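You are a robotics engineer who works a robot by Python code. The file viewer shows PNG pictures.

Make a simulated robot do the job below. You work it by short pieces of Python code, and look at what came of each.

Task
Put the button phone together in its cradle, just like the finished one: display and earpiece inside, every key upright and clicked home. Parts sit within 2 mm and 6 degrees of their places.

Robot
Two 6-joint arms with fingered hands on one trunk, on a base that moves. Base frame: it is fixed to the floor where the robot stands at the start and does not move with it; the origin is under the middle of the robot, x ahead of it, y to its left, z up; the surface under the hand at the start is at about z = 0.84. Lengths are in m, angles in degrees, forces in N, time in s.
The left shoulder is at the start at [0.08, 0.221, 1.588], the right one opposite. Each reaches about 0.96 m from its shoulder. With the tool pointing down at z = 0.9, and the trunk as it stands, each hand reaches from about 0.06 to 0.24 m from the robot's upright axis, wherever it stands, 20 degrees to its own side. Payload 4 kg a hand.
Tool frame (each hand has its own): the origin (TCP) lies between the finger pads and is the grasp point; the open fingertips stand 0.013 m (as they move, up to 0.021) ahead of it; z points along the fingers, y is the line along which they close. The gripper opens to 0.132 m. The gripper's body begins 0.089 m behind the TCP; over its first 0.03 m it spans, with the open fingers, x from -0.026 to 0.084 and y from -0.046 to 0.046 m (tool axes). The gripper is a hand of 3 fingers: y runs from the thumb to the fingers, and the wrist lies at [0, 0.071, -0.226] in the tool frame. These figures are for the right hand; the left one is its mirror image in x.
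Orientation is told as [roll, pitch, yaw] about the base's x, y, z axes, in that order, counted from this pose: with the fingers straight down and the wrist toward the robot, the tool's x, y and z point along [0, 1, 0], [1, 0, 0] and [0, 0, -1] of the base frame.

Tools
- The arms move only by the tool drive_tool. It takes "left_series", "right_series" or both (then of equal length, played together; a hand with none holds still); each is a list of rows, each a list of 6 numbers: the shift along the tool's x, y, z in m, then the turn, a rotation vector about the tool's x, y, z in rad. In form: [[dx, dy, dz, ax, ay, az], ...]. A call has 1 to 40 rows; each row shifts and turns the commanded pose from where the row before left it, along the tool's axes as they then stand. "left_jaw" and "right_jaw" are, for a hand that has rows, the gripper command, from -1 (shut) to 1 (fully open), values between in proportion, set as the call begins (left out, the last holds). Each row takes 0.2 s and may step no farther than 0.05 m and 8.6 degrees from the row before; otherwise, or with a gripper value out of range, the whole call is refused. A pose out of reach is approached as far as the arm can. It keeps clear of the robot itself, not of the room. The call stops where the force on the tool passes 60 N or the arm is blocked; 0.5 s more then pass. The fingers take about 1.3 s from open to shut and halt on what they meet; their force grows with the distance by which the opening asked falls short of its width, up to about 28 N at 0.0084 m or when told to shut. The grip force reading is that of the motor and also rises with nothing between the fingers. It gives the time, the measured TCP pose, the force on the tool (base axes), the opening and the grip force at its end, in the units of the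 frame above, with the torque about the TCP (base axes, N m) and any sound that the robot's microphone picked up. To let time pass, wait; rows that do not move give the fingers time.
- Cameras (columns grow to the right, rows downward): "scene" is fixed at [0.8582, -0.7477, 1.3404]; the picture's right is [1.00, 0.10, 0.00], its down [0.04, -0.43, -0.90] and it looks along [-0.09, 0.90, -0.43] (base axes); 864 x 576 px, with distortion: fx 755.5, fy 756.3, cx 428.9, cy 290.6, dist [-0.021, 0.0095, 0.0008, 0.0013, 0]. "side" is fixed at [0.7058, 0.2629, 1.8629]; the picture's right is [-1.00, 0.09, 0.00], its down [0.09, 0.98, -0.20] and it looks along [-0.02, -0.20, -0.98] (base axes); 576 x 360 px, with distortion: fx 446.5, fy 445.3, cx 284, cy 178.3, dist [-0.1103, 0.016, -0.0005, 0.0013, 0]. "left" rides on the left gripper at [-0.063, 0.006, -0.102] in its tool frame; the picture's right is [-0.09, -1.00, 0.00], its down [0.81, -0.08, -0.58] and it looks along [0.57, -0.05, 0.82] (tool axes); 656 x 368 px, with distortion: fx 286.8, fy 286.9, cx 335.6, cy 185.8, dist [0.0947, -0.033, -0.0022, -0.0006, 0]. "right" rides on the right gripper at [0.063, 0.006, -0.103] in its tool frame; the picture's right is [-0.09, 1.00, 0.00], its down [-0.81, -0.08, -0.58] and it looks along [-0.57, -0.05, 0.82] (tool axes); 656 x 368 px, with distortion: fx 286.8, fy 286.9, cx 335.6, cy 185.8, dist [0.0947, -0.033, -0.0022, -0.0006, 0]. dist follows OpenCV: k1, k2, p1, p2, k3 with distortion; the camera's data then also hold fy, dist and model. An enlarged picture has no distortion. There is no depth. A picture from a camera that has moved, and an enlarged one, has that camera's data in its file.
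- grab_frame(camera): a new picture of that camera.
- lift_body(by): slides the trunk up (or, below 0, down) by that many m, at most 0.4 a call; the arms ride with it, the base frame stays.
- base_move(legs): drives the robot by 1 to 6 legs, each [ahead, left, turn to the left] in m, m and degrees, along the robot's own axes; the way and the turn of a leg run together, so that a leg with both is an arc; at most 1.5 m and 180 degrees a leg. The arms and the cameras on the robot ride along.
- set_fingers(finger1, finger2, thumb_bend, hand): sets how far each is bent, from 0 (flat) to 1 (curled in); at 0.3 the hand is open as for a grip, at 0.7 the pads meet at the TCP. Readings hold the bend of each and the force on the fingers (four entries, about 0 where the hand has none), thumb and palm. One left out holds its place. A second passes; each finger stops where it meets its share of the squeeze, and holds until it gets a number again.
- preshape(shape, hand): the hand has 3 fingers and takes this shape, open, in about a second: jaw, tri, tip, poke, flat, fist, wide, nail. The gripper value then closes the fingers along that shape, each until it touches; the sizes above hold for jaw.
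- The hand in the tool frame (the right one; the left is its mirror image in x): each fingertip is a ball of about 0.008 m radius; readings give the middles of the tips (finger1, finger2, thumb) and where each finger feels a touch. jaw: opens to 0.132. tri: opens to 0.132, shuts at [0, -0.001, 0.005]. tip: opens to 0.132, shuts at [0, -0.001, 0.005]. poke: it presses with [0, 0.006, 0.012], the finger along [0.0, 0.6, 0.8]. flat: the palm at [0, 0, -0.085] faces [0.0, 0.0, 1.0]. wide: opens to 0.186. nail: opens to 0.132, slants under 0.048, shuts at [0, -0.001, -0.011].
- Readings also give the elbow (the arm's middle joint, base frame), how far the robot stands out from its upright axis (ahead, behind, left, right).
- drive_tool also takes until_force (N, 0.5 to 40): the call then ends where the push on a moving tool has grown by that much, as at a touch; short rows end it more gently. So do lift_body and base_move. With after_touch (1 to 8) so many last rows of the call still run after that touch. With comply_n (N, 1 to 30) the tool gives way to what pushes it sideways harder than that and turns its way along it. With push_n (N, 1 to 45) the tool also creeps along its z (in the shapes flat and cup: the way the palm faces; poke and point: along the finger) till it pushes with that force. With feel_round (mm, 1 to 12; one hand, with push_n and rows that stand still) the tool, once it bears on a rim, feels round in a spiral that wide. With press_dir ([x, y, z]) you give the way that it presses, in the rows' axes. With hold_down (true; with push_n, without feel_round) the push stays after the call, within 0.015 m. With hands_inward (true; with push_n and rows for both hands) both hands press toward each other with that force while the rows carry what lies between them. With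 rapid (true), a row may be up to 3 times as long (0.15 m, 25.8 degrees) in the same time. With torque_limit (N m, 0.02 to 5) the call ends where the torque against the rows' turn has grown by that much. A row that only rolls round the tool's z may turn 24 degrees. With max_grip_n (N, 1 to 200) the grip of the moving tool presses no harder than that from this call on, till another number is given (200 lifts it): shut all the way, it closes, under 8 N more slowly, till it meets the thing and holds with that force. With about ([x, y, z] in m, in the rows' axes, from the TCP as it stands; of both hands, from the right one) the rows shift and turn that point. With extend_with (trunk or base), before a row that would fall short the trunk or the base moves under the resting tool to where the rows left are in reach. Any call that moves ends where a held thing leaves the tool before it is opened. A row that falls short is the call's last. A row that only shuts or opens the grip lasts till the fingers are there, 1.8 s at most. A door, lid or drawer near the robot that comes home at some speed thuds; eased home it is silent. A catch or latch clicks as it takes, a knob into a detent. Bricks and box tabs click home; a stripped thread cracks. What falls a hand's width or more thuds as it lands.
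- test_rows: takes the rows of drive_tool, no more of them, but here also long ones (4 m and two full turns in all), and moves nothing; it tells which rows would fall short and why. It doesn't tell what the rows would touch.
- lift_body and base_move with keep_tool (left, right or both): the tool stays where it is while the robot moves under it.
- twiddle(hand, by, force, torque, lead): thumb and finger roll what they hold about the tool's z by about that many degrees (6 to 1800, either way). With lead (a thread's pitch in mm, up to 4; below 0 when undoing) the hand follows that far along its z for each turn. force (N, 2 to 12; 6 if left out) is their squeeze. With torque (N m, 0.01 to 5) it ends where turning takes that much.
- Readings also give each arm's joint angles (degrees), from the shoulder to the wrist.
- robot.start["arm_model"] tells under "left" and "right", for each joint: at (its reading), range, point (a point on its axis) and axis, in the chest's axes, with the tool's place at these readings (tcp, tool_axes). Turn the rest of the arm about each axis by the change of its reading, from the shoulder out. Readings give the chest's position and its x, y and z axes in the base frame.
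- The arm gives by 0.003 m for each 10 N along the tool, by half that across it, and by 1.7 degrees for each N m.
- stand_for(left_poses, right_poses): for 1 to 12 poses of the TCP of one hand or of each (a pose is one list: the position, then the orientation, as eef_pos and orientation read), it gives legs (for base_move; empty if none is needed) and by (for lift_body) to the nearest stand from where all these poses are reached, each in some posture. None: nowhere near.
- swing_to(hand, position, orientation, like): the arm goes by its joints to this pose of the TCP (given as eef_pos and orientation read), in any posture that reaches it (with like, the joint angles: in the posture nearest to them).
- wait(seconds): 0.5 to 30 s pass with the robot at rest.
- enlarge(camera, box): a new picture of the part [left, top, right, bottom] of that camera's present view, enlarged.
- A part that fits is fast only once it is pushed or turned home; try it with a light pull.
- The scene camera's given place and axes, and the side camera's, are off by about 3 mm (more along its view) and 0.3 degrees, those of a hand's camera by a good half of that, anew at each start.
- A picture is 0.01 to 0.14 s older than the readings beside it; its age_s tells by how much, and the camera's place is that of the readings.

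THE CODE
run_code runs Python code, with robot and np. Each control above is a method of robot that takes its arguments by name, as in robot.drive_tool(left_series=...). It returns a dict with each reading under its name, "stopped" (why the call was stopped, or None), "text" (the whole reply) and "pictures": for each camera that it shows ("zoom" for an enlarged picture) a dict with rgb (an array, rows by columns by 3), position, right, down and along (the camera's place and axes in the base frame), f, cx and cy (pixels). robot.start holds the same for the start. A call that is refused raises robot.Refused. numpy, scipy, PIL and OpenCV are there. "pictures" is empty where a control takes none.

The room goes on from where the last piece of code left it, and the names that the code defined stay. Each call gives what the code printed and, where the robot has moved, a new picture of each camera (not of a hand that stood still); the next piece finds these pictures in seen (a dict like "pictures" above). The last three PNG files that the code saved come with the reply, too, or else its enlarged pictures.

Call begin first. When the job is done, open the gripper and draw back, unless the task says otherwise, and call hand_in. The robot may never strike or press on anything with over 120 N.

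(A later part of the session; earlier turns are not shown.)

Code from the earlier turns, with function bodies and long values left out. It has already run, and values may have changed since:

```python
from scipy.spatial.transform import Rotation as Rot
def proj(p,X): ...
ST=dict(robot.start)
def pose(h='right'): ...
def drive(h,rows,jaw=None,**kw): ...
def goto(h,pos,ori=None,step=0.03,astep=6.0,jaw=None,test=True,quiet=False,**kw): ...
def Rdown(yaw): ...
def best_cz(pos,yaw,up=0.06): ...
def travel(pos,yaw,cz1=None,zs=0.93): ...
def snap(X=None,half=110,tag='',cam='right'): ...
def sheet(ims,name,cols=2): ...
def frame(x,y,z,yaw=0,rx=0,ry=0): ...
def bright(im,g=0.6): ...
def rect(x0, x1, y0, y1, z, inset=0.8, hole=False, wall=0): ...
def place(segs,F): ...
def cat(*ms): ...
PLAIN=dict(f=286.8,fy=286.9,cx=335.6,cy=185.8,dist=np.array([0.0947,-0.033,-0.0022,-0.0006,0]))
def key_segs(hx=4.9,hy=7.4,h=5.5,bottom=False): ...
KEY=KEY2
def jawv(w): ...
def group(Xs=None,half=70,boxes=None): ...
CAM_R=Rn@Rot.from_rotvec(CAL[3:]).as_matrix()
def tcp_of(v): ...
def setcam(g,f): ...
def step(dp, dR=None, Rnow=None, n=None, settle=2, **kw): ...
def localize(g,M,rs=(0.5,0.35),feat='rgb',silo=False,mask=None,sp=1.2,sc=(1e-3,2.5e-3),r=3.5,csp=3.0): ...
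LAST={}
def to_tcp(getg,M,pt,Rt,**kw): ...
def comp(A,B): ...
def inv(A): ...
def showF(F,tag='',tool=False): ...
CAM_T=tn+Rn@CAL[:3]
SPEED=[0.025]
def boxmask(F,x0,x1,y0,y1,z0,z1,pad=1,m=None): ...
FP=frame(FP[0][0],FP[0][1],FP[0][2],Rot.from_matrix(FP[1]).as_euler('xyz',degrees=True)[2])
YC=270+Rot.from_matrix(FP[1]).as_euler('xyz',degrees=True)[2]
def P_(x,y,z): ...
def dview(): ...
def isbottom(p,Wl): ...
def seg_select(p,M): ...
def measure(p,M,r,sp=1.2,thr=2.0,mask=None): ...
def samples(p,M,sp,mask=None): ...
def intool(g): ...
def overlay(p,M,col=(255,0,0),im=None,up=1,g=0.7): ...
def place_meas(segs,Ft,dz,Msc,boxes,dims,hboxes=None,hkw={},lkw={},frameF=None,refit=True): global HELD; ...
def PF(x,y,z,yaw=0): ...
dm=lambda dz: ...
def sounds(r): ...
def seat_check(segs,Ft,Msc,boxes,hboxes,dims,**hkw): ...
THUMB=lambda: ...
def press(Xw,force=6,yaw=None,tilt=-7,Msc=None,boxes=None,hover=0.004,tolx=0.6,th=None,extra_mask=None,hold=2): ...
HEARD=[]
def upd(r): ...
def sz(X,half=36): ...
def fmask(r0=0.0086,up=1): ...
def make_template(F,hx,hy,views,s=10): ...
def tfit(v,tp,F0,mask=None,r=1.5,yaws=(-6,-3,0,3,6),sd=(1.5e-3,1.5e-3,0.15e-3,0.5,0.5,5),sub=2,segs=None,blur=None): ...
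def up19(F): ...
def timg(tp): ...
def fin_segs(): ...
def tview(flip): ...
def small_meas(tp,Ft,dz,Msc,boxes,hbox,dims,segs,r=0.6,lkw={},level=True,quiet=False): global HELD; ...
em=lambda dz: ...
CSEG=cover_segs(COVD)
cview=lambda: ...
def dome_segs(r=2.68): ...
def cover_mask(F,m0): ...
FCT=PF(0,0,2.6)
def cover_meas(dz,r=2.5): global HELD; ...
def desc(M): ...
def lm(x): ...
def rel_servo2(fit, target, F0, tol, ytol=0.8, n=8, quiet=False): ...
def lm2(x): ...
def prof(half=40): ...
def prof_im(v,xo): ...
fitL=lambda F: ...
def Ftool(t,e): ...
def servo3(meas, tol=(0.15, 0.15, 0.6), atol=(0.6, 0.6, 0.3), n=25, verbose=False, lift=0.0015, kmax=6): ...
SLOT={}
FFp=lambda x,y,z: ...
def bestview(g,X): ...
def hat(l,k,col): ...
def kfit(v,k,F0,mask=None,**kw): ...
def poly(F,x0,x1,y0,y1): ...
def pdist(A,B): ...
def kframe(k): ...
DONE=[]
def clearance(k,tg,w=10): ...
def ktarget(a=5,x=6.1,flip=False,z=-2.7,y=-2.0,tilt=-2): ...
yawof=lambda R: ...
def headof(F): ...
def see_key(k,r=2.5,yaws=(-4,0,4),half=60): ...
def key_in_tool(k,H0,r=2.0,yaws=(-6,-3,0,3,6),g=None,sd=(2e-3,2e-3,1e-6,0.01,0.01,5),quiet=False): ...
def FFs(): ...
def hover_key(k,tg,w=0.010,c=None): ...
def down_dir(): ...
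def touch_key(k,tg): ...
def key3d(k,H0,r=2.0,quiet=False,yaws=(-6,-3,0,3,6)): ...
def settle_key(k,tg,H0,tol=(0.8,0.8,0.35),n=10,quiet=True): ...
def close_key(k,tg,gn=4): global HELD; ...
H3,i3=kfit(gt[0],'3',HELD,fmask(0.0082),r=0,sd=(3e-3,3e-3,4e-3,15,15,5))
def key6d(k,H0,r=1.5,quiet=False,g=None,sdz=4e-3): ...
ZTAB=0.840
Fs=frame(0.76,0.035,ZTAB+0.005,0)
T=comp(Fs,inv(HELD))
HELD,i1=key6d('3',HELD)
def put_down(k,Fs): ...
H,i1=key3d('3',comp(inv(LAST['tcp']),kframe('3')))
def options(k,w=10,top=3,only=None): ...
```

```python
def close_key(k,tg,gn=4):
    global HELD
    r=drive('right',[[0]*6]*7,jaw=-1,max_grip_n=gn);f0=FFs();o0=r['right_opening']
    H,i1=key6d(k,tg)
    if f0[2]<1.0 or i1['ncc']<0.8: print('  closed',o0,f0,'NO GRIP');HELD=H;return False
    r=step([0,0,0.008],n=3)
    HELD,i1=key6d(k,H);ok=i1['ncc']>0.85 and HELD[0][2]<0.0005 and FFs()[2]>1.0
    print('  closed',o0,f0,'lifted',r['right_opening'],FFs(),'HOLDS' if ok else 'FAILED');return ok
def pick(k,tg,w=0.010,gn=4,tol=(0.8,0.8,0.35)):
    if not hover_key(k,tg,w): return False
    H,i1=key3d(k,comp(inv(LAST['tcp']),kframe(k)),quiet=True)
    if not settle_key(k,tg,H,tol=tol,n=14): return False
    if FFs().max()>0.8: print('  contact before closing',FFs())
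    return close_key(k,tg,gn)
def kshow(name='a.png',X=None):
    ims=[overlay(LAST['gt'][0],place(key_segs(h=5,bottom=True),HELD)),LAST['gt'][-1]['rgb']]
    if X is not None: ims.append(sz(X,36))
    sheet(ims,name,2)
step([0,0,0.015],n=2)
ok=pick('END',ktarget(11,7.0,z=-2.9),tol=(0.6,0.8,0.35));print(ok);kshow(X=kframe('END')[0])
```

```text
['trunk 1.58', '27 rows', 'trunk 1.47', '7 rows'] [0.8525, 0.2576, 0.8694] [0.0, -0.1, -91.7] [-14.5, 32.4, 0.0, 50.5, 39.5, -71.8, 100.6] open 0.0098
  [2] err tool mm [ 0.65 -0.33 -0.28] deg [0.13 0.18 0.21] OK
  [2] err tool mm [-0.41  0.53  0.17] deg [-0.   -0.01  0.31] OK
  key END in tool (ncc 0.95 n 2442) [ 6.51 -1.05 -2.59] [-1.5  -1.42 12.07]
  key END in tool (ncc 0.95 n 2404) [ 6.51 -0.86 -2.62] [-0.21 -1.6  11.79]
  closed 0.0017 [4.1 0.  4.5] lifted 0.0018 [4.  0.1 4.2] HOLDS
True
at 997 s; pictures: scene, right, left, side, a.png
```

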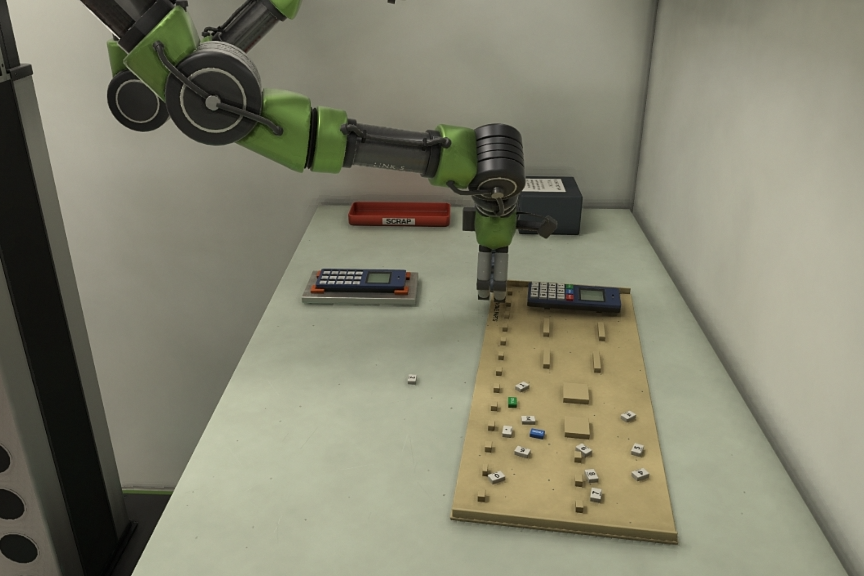

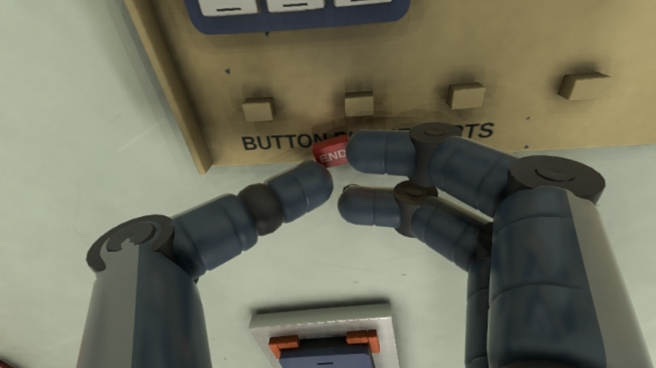

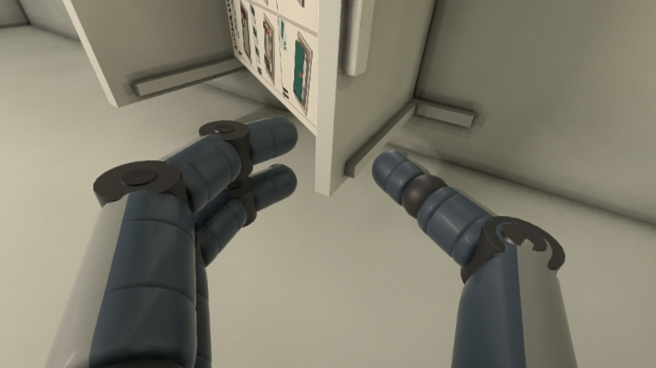

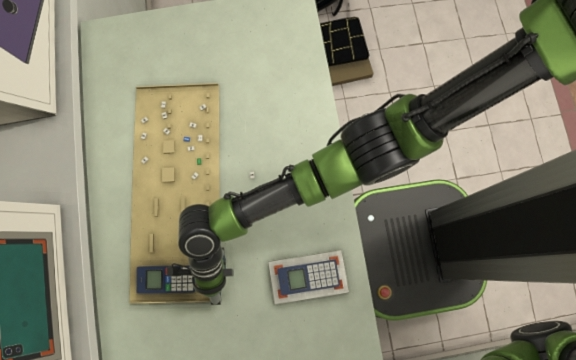

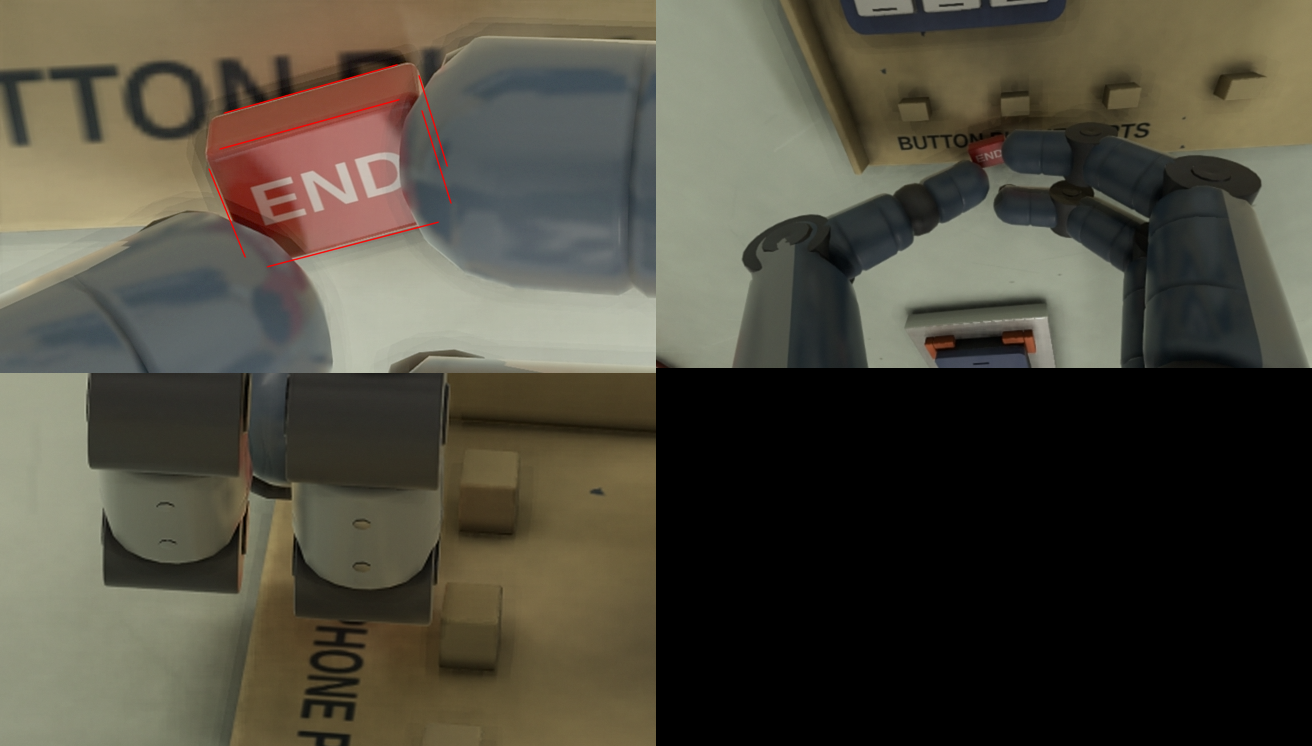

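```python
def kslot(k,dz=0): return PF(SLOT[k][0],SLOT[k][1],5.1+dz)
SEATED=[]
def phone_model():
    s=[]
    for sg in CSEG:
        mid=(np.array(sg[0])+np.array(sg[1]))/2
        if any(abs(mid[0]-SLOT[k][0])<5.8 and abs(mid[1]-SLOT[k][1])<8.3 for k in SEATED): continue
        # hole edges hidden behind a seated key (camera looks from +x)
        if any(-8<mid[0]-SLOT[k][0]<0 and abs(mid[1]-SLOT[k][1])<8.3 for k in SEATED): continue
        s.append(sg)
    for k in SEATED:
        cx,cy=SLOT[k];s+=rect(cx-4.9,cx+4.9,cy-7.4,cy+7.4,2.55,1.2,False,2.5)
    return place(s,FCT)
SB=[[200,0,470,151],[205,110,465,256]]
def kbox(H):
    q=dict(PLAIN,position=CAM_T,right=CAM_R[:,0],down=CAM_R[:,1],along=CAM_R[:,2]);u,v=proj(q,H[0])[0];return [float(u-57),float(v-32),float(u+57),float(v+32)]
BOT=np.array([0,0,-0.005])
def key_meas(k,dz,off=(0,0),quiet=False):
    Ft=kslot(k);M=phone_model()
    def meas():
        global HELD
        g=group(boxes=SB+[kbox(HELD)]);HELD,i1=key6d(k,HELD,r=0.6,quiet=True,g=g[2:],sdz=1e-3)
        gs=g[:2]+[g[-1]];info=localize(gs,M,mask=boxmask(HELD,-5,5,-7.5,7.5,-5,0,2,fmask()),r=3.0);setcam(g,gs[0])
        p,R=tcp_of(gs[0]);LAST['g']=g;LAST['tcp']=(p,R);LAST['info']=info
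        W=comp((p,R),HELD);rel=comp(inv(Ft),W);e=Rot.from_matrix(rel[1]).as_euler('xyz',degrees=True);b=(rel[0]+rel[1]@BOT-BOT)*1000;LAST['off']=b;LAST['eul']=e
        if not quiet: print('   bottom off',b.round(2),e.round(1),'fit %.2f/%d ncc %.2f'%(info['inl'],info['n'],i1['ncc']),'held',(HELD[0]*1000).round(2),'Fz',ST['right_force'][2],FFs())
        if info['inl']<0.55 or i1['ncc']<0.75: raise RuntimeError('weak fit')
        # turn only if needed; then put the key's bottom centre over the hole
        dR=Ft[1]@W[1].T;rv=np.degrees(Rot.from_matrix(dR).as_rotvec());turn=not(np.abs(rv)<ATOL).all()
        Rb=dR@R if turn else R;tb=Ft[0]+Ft[1]@(BOT+[off[0]/1000,off[1]/1000,dz/1000])
        return tb-Rb@(HELD[0]+HELD[1]@BOT)-p,dR,R
    return meas
ATOL=np.array([1.6,1.6,0.7])
def to_slot(k):
    global HELD
    T=comp(kslot(k,10),inv(HELD));y=yawof(T[1])
    travel(T[0]+[0,0,0.012],y,best_cz(T[0],y,0.03)[0],zs=0.885)
    HELD,i1=key6d(k,HELD);T=comp(kslot(k,8),inv(HELD));goto('right',T[0],T[1],quiet=True)
    return servo3(key_meas(k,5.0),tol=(0.7,0.7,0.9),atol=ATOL,n=6,lift=0.001)
ok=to_slot('END');print(ok)
g=LAST['g'];sheet([overlay(v,cat(phone_model(),place(key_segs(h=5,bottom=True),comp(LAST['tcp'],HELD)))) for v in g],'a.png',2)
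```

```text
['11 rows'] [0.6407, 0.2639, 0.885] [-0.2, 0.1, -98.3] [-26.0, -2.2, 0.0, 100.9, 32.1, -73.9, 125.7] open 0.0018
  key END in tool (ncc 0.96 n 2410) [ 6.49 -0.87 -2.48] [-0.12 -1.41 11.26]
   bottom off [-0.63  0.38  7.84] [-5.8 -1.3  0.5] fit 0.93/488 ncc 0.97 held [ 6.6  -1.49 -2.73] Fz 0.2 [3.6 0.1 3.6]
   bottom off [-0.33 -0.11  5.09] [-0.4  0.1  0.1] fit 0.92/537 ncc 0.96 held [ 6.63 -1.5  -2.81] Fz 0.1 [3.6 0.  3.6]
  [1] err tool mm [ 0.31 -0.17  0.09] deg [ 0.45 -0.06 -0.06] OK
True
at 1002 s; pictures: scene, right, side, a.png
```

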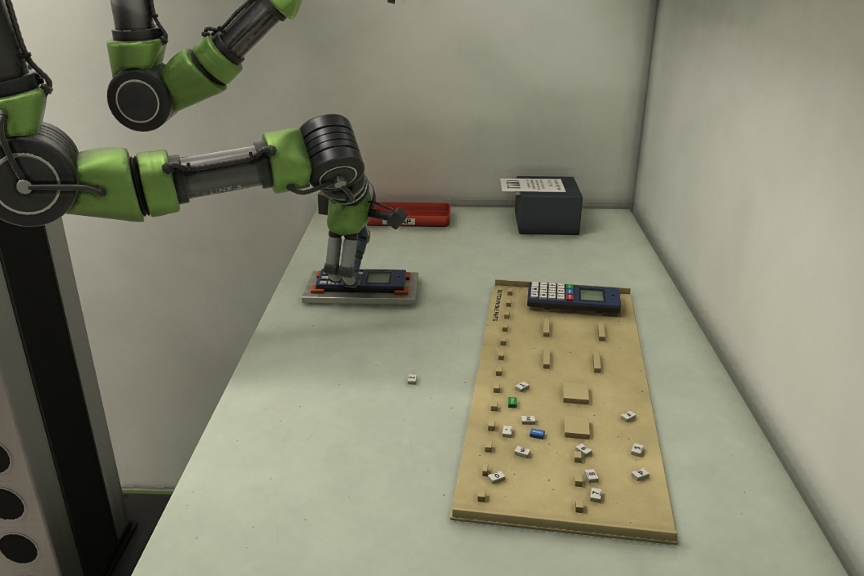

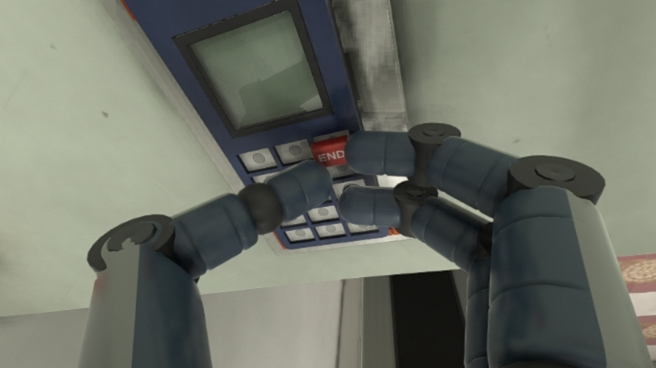

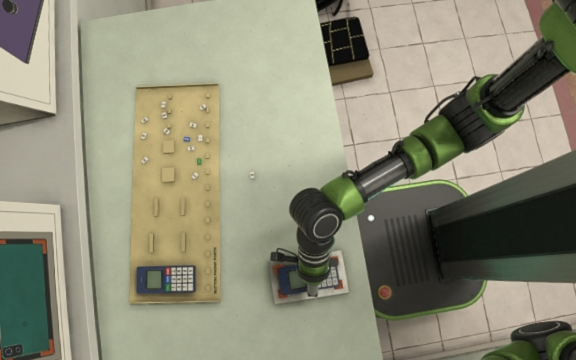

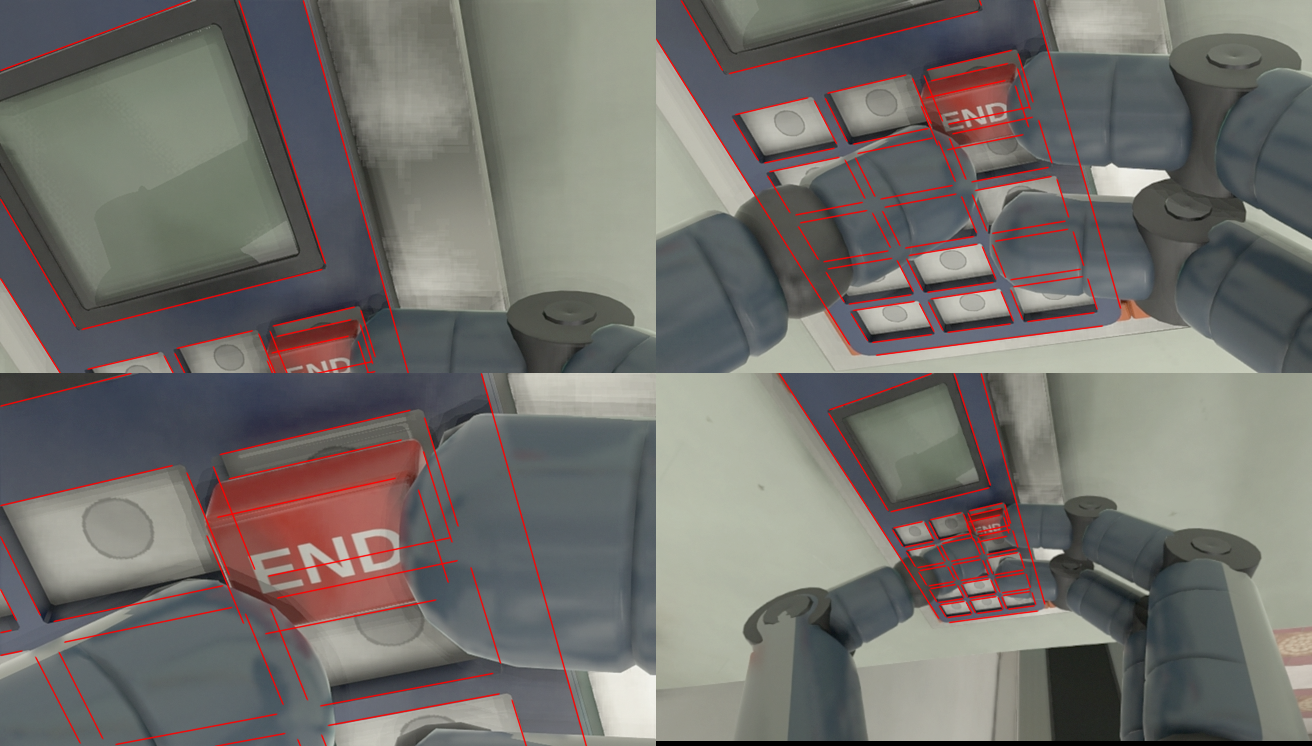

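```python
def insert(k,tries=3):
    m=key_meas(k,3.3)
    for t in range(tries):
        if not servo3(m,tol=(0.2,0.2,0.6),atol=ATOL,n=25,lift=0.0012): return False
        r=drive('right',[[0]*6]*5,push_n=1.2,press_dir=down_dir());m()
        if LAST['off'][2]<2.0: return True
        r=drive('right',[[0]*6]*3,push_n=1.2,press_dir=down_dir());m()
        if LAST['off'][2]<2.0: return True
        step([0,0,0.0015],n=2)
    return False
ok=insert('END');print(ok)
g=LAST['g'];sheet([bright(g[2]['rgb'],0.7),sz(kslot('END')[0],36)],'a.png',2)
```

```text
bottom off [-0.33 -0.11  5.1 ] [-0.4  0.1  0.1] fit 0.92/537 ncc 0.96 held [ 6.63 -1.5  -2.81] Fz 0.1 [3.6 0.  3.6]
   bottom off [-0.56 -1.04  4.06] [ 3.4 -0.1  0. ] fit 0.95/531 ncc 0.98 held [ 6.73 -0.67 -3.19] Fz -0.4 [4.4 0.  4.4]
   bottom off [ 1.18 -0.41  3.86] [ 0.3 -0.3 -0.2] fit 0.97/457 ncc 0.98 held [ 6.74 -0.65 -3.19] Fz 0.6 [4.3 0.  4.4]
   bottom off [ 0.37 -0.71  3.54] [ 0.3 -0.3 -0.2] fit 0.98/451 ncc 0.98 held [ 6.74 -0.65 -3.19] Fz -0.1 [4.4 0.  4.4]
   bottom off [ 0.11 -0.12  3.4 ] [ 0.3 -0.3 -0.2] fit 0.99/455 ncc 0.97 held [ 6.74 -0.65 -3.19] Fz 0.3 [4.4 0.  4.4]
  [4] err tool mm [-0.12 -0.09  0.11] deg [-0.31  0.29  0.18] OK
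   bottom off [-0.18 -0.15  1.08] [ 1.2 -0.1 -0.7] fit 0.98/453 ncc 0.99 held [ 6.62 -0.68 -3.  ] Fz -1.0 [3.9 0.1 3.9]
True
at 1008 s; pictures: scene, right, side, a.png
```

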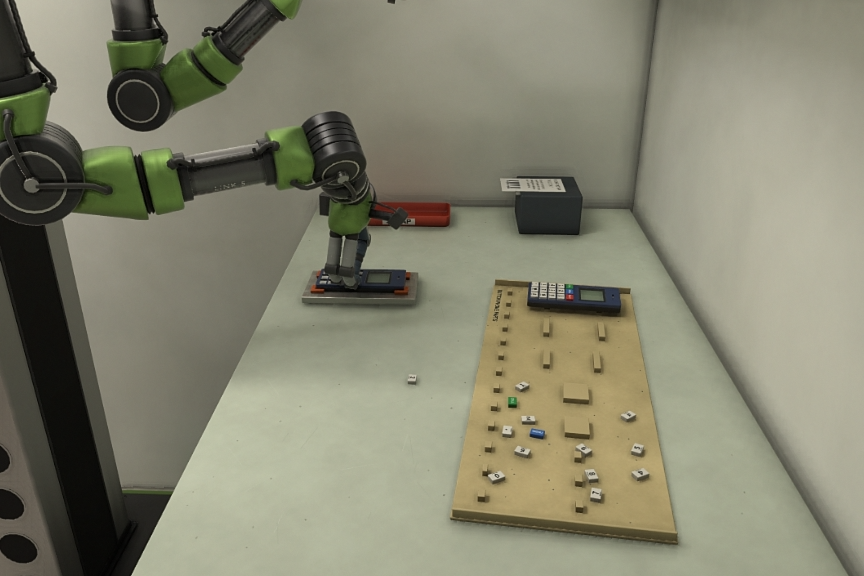

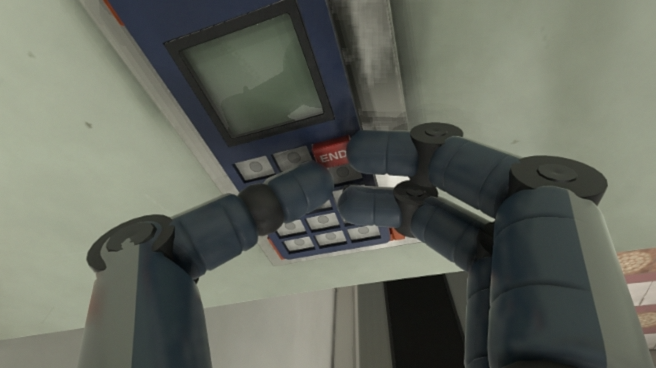

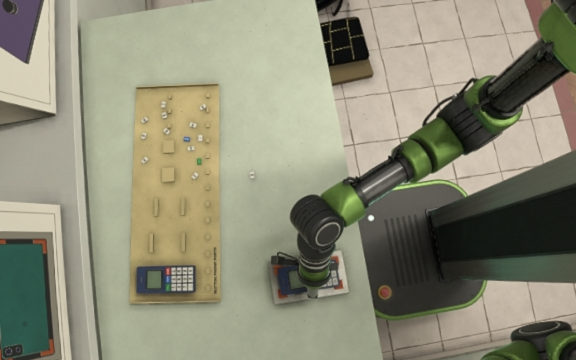

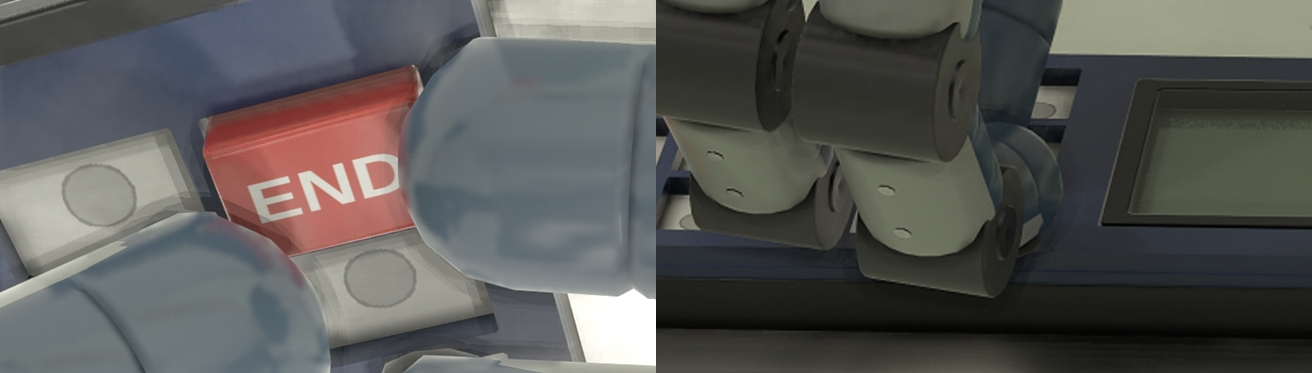

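```python
def check_key(k,M=None,quiet=False):
    Ft=kslot(k);q=snap();u,v=proj(q,Ft[0])[0]
    g=group(boxes=SB+[[float(u-57),float(v-32),float(u+57),float(v+32)]]);mk=fmask();gs=g[:2]+[g[-1]]
    info=localize(gs,M or phone_model(),mask=boxmask(comp(inv(tcp_of(g[0])),Ft),-5.5,5.5,-8,8,-3,2,2,mk),r=3.0);setcam(g,gs[0]);LAST['g']=g;LAST['tcp']=tcp_of(g[0])
    F,i1=kfit(g[2],k,Ft,mk,r=2.0,yaws=(-3,0,3),sd=(2e-3,2e-3,1e-6,0.01,0.01,5))
    for it in range(2): F,i1=kfit(g[2],k,F,mk,r=0,sd=(2e-3,2e-3,2e-3,8,8,5))
    rel=comp(inv(Ft),F);e=Rot.from_matrix(rel[1]).as_euler('xyz',degrees=True);o=rel[0]*1000
    print('  %s seat off'%k,o.round(2),e.round(1),'fit %.2f ncc %.2f'%(info['inl'],i1['ncc']));return o,e,i1['ncc']
def release_key(k):
    r=drive('right',[[0]*6]*5,jaw=jawv(0.0115))
    step([0,0,0.004],n=3,settle=0);step([0,0,0.008],n=2,settle=0)
    goto('right',kslot(k)[0]+FP[1]@[-0.012,0,0.012],Rdown(YC),quiet=True)
    return check_key(k)
def press_key(k,force=5):
    Rt=Rdown(YC)@Rot.from_euler('x',-5,degrees=True).as_matrix()
    th=np.array([0,-(ST['right_opening']/2+0.0072),-0.0002]);pt=kslot(k)[0]+[0,0,0.003]-Rt@th
    goto('right',pt+[0,0,0.002],Rt,quiet=True)
    M=phone_model();mk=boxmask(comp(inv((pt,Rt)),kslot(k)),-6,6,-8.5,8.5,-3,1,2,fmask())
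    servo3(to_tcp(lambda:group(boxes=SB),M,pt,Rt,mask=mk),tol=(0.6,0.9,1.2),atol=1.2,n=6,lift=0.001)
    n0=len(HEARD);r=step([0,0,-0.006],n=8,settle=0,until_force=2.0)
    r=drive('right',[[0]*6]*9,push_n=force,press_dir=down_dir());print('  press F',r['right_force'],FFs(),r['stopped'])
    step([0,0,0.010],n=3,settle=0);return HEARD[n0:]
o,e,c=release_key('END')
if abs(o[2])<0.9 and np.abs(e).max()<4:
    h=press_key('END');print(h)
    goto('right',kslot('END')[0]+FP[1]@[-0.012,0,0.012],Rdown(YC),quiet=True);check_key('END')
g=LAST['g'];sheet([bright(g[2]['rgb'],0.7),sz(kslot('END')[0],36)],'a.png',2)
```

```text
END seat off [-0.22  0.18  0.  ] [ 0.  -0.1 -0.9] fit 0.96 ncc 0.99
  [2] err tool mm [ 0.33  0.71 -0.43] deg [-0.12 -0.06  0.2 ] OK
   >>> heard: snap t= 1019.8
  press F [-1.1, 0.3, 5.5] [0.  0.  5.5] None
[(1019.8, 'heard: snap')]
  END seat off [-0.17  0.01  0.  ] [ 0.  -0.  -0.6] fit 0.96 ncc 0.99
at 1022 s; pictures: scene, right, side, a.png
```

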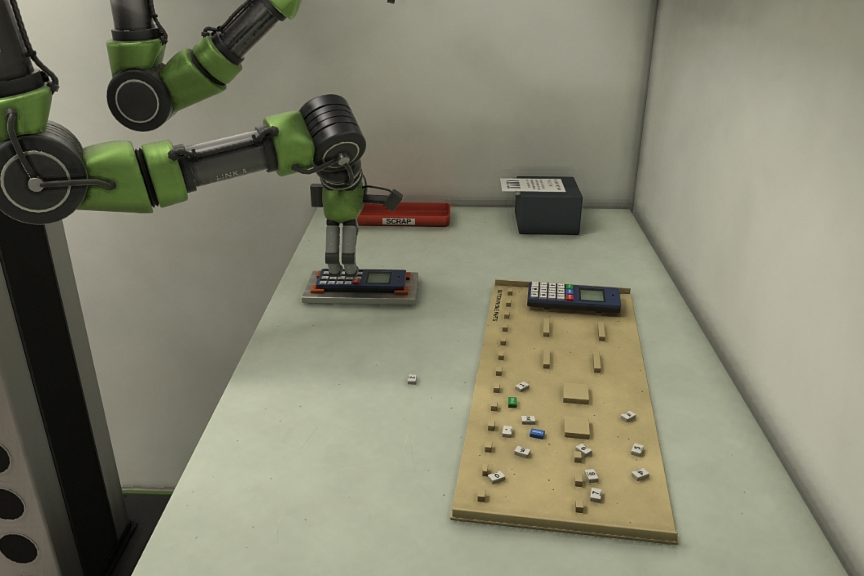

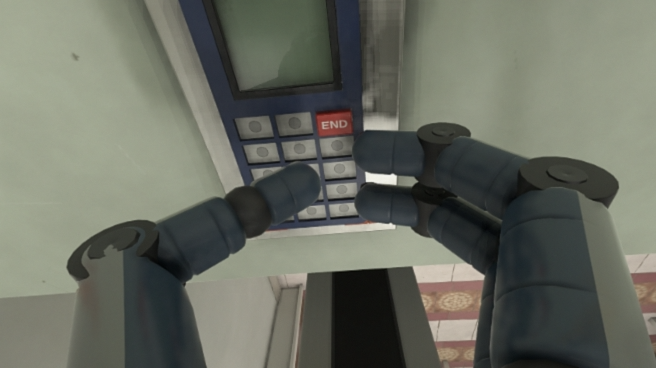

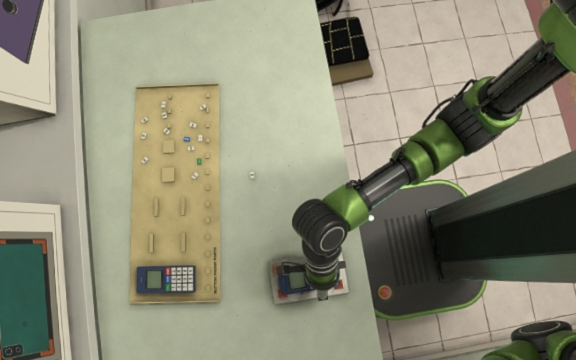

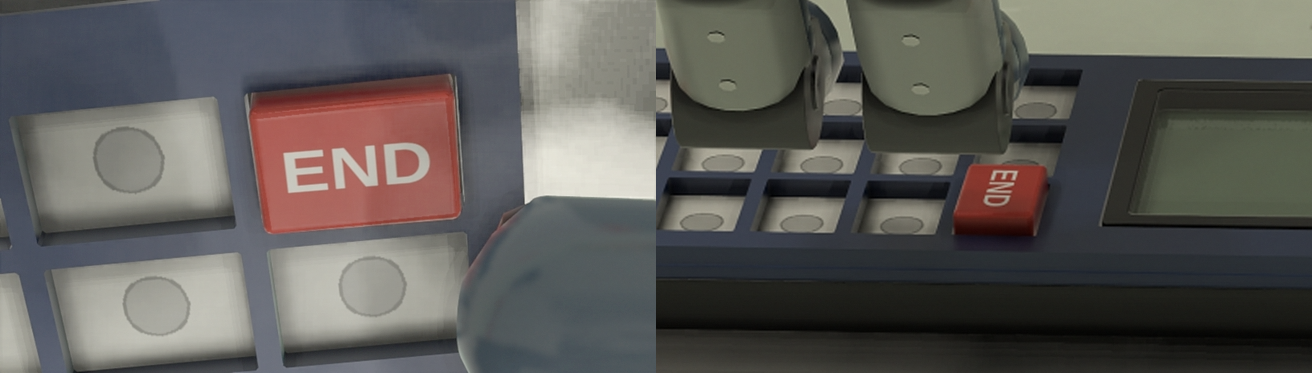

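```python
SEATED.append('END');DONE.append('END');SNAP={'END':True}
def finish(k):
    o,e,c=release_key(k)
    if not(abs(o[2])<0.9 and np.abs(e).max()<4 and np.abs(o[:2]).max()<0.7 and c>0.85): print('NOT SEATED');return False
    h=press_key(k)
    if not h: h=press_key(k,8)
    SNAP[k]=bool(h);SEATED.append(k);DONE.append(k)
    goto('right',kslot(k)[0]+FP[1]@[-0.012,0,0.014],Rdown(YC),quiet=True);check_key(k)
    return bool(h)
def install(k,tg=None,**kw):
    tg=tg or ktarget(z=-2.9)
    if not pick(k,tg,**kw): print('pick failed');return False
    if not to_slot(k): print('approach not converged')
    if not insert(k): print('insert failed');return False
    return finish(k)
def pshow(k):
    g=LAST['g'];sheet([bright(g[2]['rgb'],0.7) if len(g)>2 else g[0]['rgb'],sz(P_(0,0,5),40)],'a.png',2)
ok=install('3');print(ok);pshow('3')
```

```text
grip: open 0.0098 gf 0.0 [0.1, 0.0, 0.0, 0.0, 0.0, 0.0] F [-0.3, -0.5, -0.9] [[0.0123, 0.0129, -0.01], [-0.0122, 0.013, -0.0105], [-0.0004, -0.014, -0.0114]] None
['14 rows'] [0.7524, 0.0335, 0.8638] [-0.1, 0.3, -95.2] [10.0, 8.7, 0.0, 84.6, 40.3, -93.4, 91.3] open 0.0097
  [2] err tool mm [-0.28 -0.1   0.42] deg [ 0.12  0.18 -0.06] OK
  [3] err tool mm [ 0.26  0.2  -0.15] deg [ 0.    0.   -0.06] OK
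  key 3 in tool (ncc 0.97 n 2315) [ 6.64 -1.21 -3.17] [-0.67 -0.13  5.71]
  key 3 in tool (ncc 0.97 n 2253) [ 6.64 -0.89 -3.08] [ 1.63 -0.88  5.57]
  closed 0.0017 [4.2 0.  4.6] lifted 0.0016 [3.9 0.  4. ] HOLDS
['14 rows'] [0.6281, 0.2601, 0.8848] [0.3, -0.1, -91.9] [-26.0, -3.1, 0.0, 101.8, 33.9, -77.4, 120.1] open 0.0009
  key 3 in tool (ncc 0.95 n 2163) [ 6.73 -1.56 -2.89] [-2.3  -1.84  5.53]
   bottom off [-0.28 -0.19  6.49] [ 0.6  0.3 -0.2] fit 0.94/471 ncc 0.98 held [ 6.7  -1.57 -2.84] Fz 0.7 [3.9 0.  3.9]
   bottom off [0.96 0.55 5.2 ] [ 0.5  0.3 -0.3] fit 0.94/476 ncc 0.98 held [ 6.7  -1.57 -2.84] Fz 0.8 [3.8 0.1 3.9]
   bottom off [0.59 1.22 5.36] [-1.9 -0.1 -0.2] fit 0.94/474 ncc 0.98 held [ 6.74 -1.89 -3.07] Fz -0.5 [4.9 0.  4.9]
   bottom off [0.56 0.45 5.61] [-2.3 -0.1  0.3] fit 0.93/486 ncc 0.98 held [ 6.76 -2.2  -3.21] Fz 1.0 [5.  0.  4.9]
   bottom off [0.19 0.   5.11] [1.8 0.2 0.1] fit 0.93/491 ncc 0.98 held [ 6.7  -2.03 -2.91] Fz 0.7 [3.9 0.  3.9]
   bottom off [-0.12  0.04  4.92] [ 0.9 -0.  -0.3] fit 0.93/474 ncc 0.99 held [ 6.67 -1.82 -2.84] Fz 0.2 [4.3 0.1 4.4]
  [5] err tool mm [ 0.12  0.02 -0.09] deg [-0.89 -0.05  0.26] OK
   bottom off [-0.13  0.04  4.92] [ 0.9 -0.  -0.3] fit 0.93/474 ncc 0.99 held [ 6.66 -1.82 -2.84] Fz 0.2 [4.3 0.1 4.4]
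   bottom off [-0.4  -1.04  3.78] [ 4.6  0.2 -0.4] fit 0.94/482 ncc 0.98 held [ 6.77 -0.87 -3.05] Fz 0.7 [4.5 0.  4.4]
   bottom off [-0.26 -0.26  3.04] [-2.2  0.5  0.2] fit 0.95/498 ncc 0.98 held [ 6.67 -1.2  -3.03] Fz 0.3 [4.7 0.  4.7]
   bottom off [-0.44  0.94  4.12] [-2.4 -0.2  0.3] fit 0.89/493 ncc 0.99 held [ 6.6  -1.65 -3.13] Fz 1.1 [4.7 0.  4.8]
   bottom off [ 0.53 -0.24  3.43] [-0.  -0.1 -0.4] fit 0.93/471 ncc 0.99 held [ 6.59 -1.66 -3.12] Fz -0.1 [4.6 0.1 4.6]
   bottom off [ 0.43 -0.61  3.19] [ 2.1 -0.1 -0.4] fit 0.95/472 ncc 0.99 held [ 6.66 -1.39 -3.08] Fz 0.1 [3.9 0.  4. ]
   bottom off [-0.22  0.53  3.22] [0.5 0.1 0.2] fit 0.95/461 ncc 0.99 held [ 6.59 -1.39 -2.96] Fz 0.5 [4.  0.  3.8]
   bottom off [0.1  0.09 3.71] [0.5 0.1 0.2] fit 0.94/462 ncc 0.99 held [ 6.6  -1.39 -2.96] Fz -0.7 [3.8 0.1 3.8]
  [7] err tool mm [-0.08  0.12  0.41] deg [-0.5  -0.12 -0.21] OK
   bottom off [-0.11  0.52  2.51] [ 1.1 -0.4  0.2] fit 0.94/462 ncc 0.99 held [ 6.65 -1.27 -3.11] Fz 0.6 [4.4 0.  3.9]
   bottom off [0.48 0.26 1.35] [3.9 0.3 0.2] fit 0.94/454 ncc 0.98 held [ 6.72 -0.88 -3.14] Fz 0.9 [3.8 0.  3.9]
  3 seat off [0.19 0.29 0.73] [-0.  -0.8  0. ] fit 0.91 ncc 1.00
  [3] err tool mm [0.03 0.77 0.27] deg [-0.55  0.    0.21] OK
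   >>> heard: snap t= 1069.8
  press F [-0.3, -0.4, 6.2] [0.  0.  5.9] None
  3 seat off [0.02 0.01 0.38] [ 0.1 -0.3  0. ] fit 0.91 ncc 1.00
True
at 1072 s; pictures: scene, right, side, a.png
```

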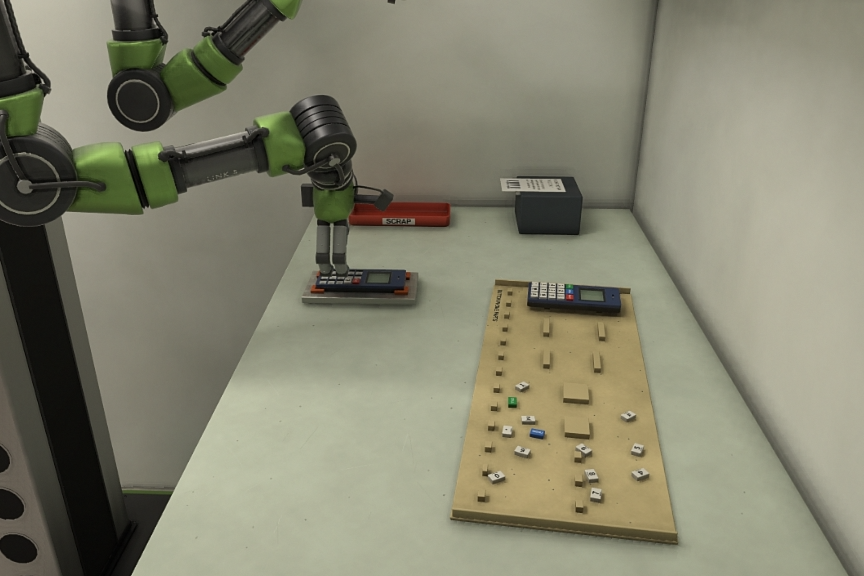

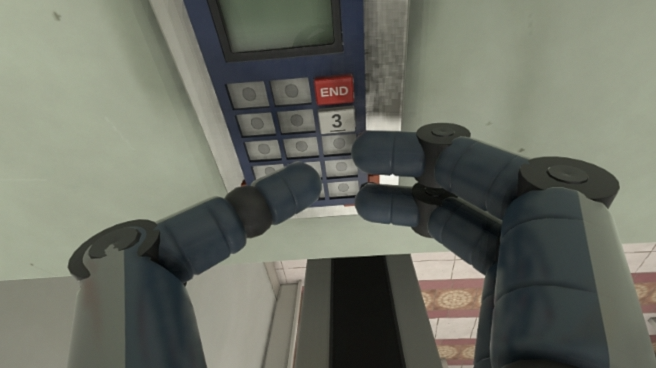

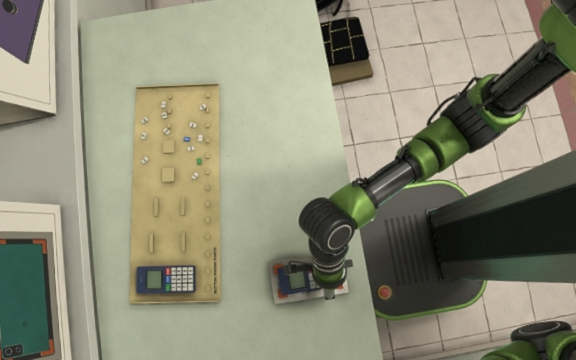

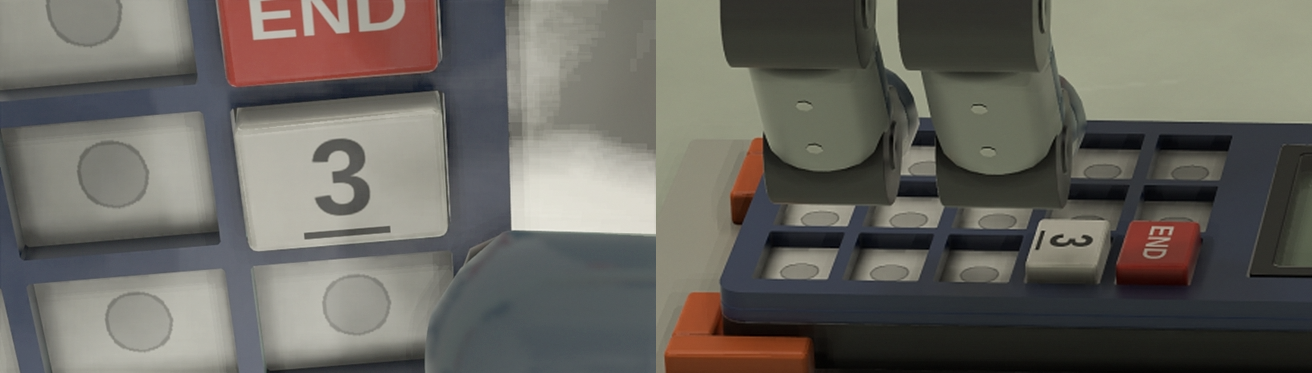

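```python
ATOL=np.array([3.0,2.0,0.9])
def finish(k):
    o,e,c=release_key(k)
    if not(abs(o[2])<1.2 and np.abs(e).max()<4 and np.abs(o[:2]).max()<0.8 and c>0.85): print('NOT SEATED');return False
    h=press_key(k)
    if not h: h=press_key(k,8)
    SNAP[k]=bool(h);SEATED.append(k);DONE.append(k)
    goto('right',kslot(k)[0]+FP[1]@[-0.012,0,0.014],Rdown(YC),quiet=True);check_key(k)
    return bool(h)
SPOT=dict(zip(['CALL','1','*','2','MENU','5','8','7','9','0','6','x'],[(x,y) for y in(0.155,0.105,0.055,0.005) for x in(0.67,0.725,0.78)]))
def lay(k,head=0):
    global HELD
    Fs=frame(*SPOT[k],0.8447,head);T=comp(Fs,inv(HELD));y=yawof(T[1])
    step([0,0,0.008],n=2,settle=0)
    travel(T[0]+[0,0,0.02],y,best_cz(T[0],y,0.03)[0],zs=0.885)
    HELD,i1=key6d(k,HELD)
    if i1['ncc']<0.8 or HELD[0][2]>0.001: print('KEY LOST?');return False
    T=comp(Fs,inv(HELD));goto('right',T[0]+[0,0,0.007],T[1],quiet=True)
    put_down(k,Fs);step([0,0,0.012],n=2,settle=0);return True
def opt_tg(o): return ktarget(o[2],o[3],o[1][0]=='B',z=-2.9)
def stage(k,o=None,**kw):
    o=o or options(k,top=1)[0];print(k,o)
    if not pick(k,opt_tg(o),**kw): print('pick failed');return False
    return lay(k)
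ok=stage('CALL')
if ok: ok=stage('1')
print(ok)
```

```text
CALL (2.5, 'B1', 5, 6.1, 'y86', 'm15', (6.2, '1', 1))
grip: open 0.0095 gf 0.0 [0.1, 0.1, 0.1, 0.0, 0.0, 0.0] F [0.6, -0.1, 1.1] [[0.0118, 0.0126, -0.0109], [-0.012, 0.0128, -0.0101], [-0.0004, -0.0153, -0.0125]] None
['trunk 1.58', '32 rows', 'trunk 1.45', '5 rows'] [0.889, -0.0082, 0.8676] [0.3, 0.0, 87.0] [-1.5, 35.4, 0.0, 48.9, -39.5, -90.9, -80.2] open 0.0095
  [3] err tool mm [-0.13  0.48  0.63] deg [-0.06 -0.05 -0.65] OK
  [3] err tool mm [-0.    0.12  0.06] deg [-0.   -0.02 -0.65] OK
  key CALL in tool (ncc 1.00 n 2193) [ 6.4  -1.06 -2.68] [   1.55    0.2  -175.48]
  key CALL in tool (ncc 0.97 n 2476) [ 6.15 -0.87 -2.13] [  -1.11   -0.57 -175.82]
  closed 0.0021 [4.  0.  4.6] lifted 0.0021 [3.9 0.  4. ] HOLDS
['5 rows', 'trunk 1.58', '8 rows'] [0.6769, 0.1539, 0.8641] [0.1, 0.3, 86.1] [-26.4, 11.2, 0.0, 63.1, -32.8, -98.1, -53.8] open 0.0016
  key CALL in tool (ncc 0.99 n 2169) [ 6.18 -1.36 -2.33] [   4.72    0.35 -175.54]
  down stopped in row 8 (right hand): the force on the tool changed by as much as was asked; the commanded pose now lies on the row's line, as far along as the tool got [0.1, 0.1, 0.0] [0.6742, 0.1565, 0.8435]
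  top z at touch 0.8459
  lies at [ 0.6677  0.1579  0.8447 -0.4406] 1.0
1 (2.0, 'B1', 11, 6.1, 'y214', 'm17', (2.6, 'post', 1))
grip: open 0.0114 gf 0.0 [0.1, 0.1, 0.0, 0.1, 0.0, 0.1] F [-0.1, -0.4, 0.2] [[0.0131, 0.0142, -0.0111], [-0.0118, 0.0126, -0.0115], [0.0006, -0.0153, -0.0121]] None
['28 rows', 'trunk 1.53', '14 rows'] [0.8893, 0.0292, 0.866] [-0.2, 0.2, -145.8] [6.0, 25.5, 0.0, 50.9, 32.0, -47.0, 127.5] open 0.0114
  [5] err tool mm [ 0.13  0.44 -0.38] deg [ 0.09 -0.04 -0.02] OK
  [7] err tool mm [-0.22 -0.38 -0.04] deg [-0.   -0.    0.05] OK
  key 1 in tool (ncc 0.98 n 2143) [ 5.95 -1.32 -2.93] [   2.2     0.1  -170.69]
  key 1 in tool (ncc 0.98 n 2096) [ 5.91 -1.04 -2.76] [   1.3    -0.02 -170.65]
  closed 0.0025 [4.  0.  4.4] lifted 0.0027 [4. 0. 4.] HOLDS
['1 rows', 'trunk 1.56', '41 rows'] [0.73, 0.1555, 0.8632] [0.0, -0.1, 80.8] [-22.8, 20.0, 0.0, 54.1, -31.9, -98.5, -52.2] open 0.0029
  key 1 in tool (ncc 0.99 n 2238) [ 5.93 -1.91 -2.65] [   5.1    -0.09 -171.53]
  down stopped in row 10 (right hand): the force on the tool changed by as much as was asked; the commanded pose now lies on the row's line, as far along as the tool got [0.0, 0.5, -0.7] [0.7325, 0.1555, 0.8432]
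  top z at touch 0.8459
  lies at [ 0.7251  0.1556  0.8447 -0.5363] 1.0
True
at 1158 s; pictures: scene, right, left, side, 2554_zoom.png, 2561_zoom.png, 2567_zoom.png
```

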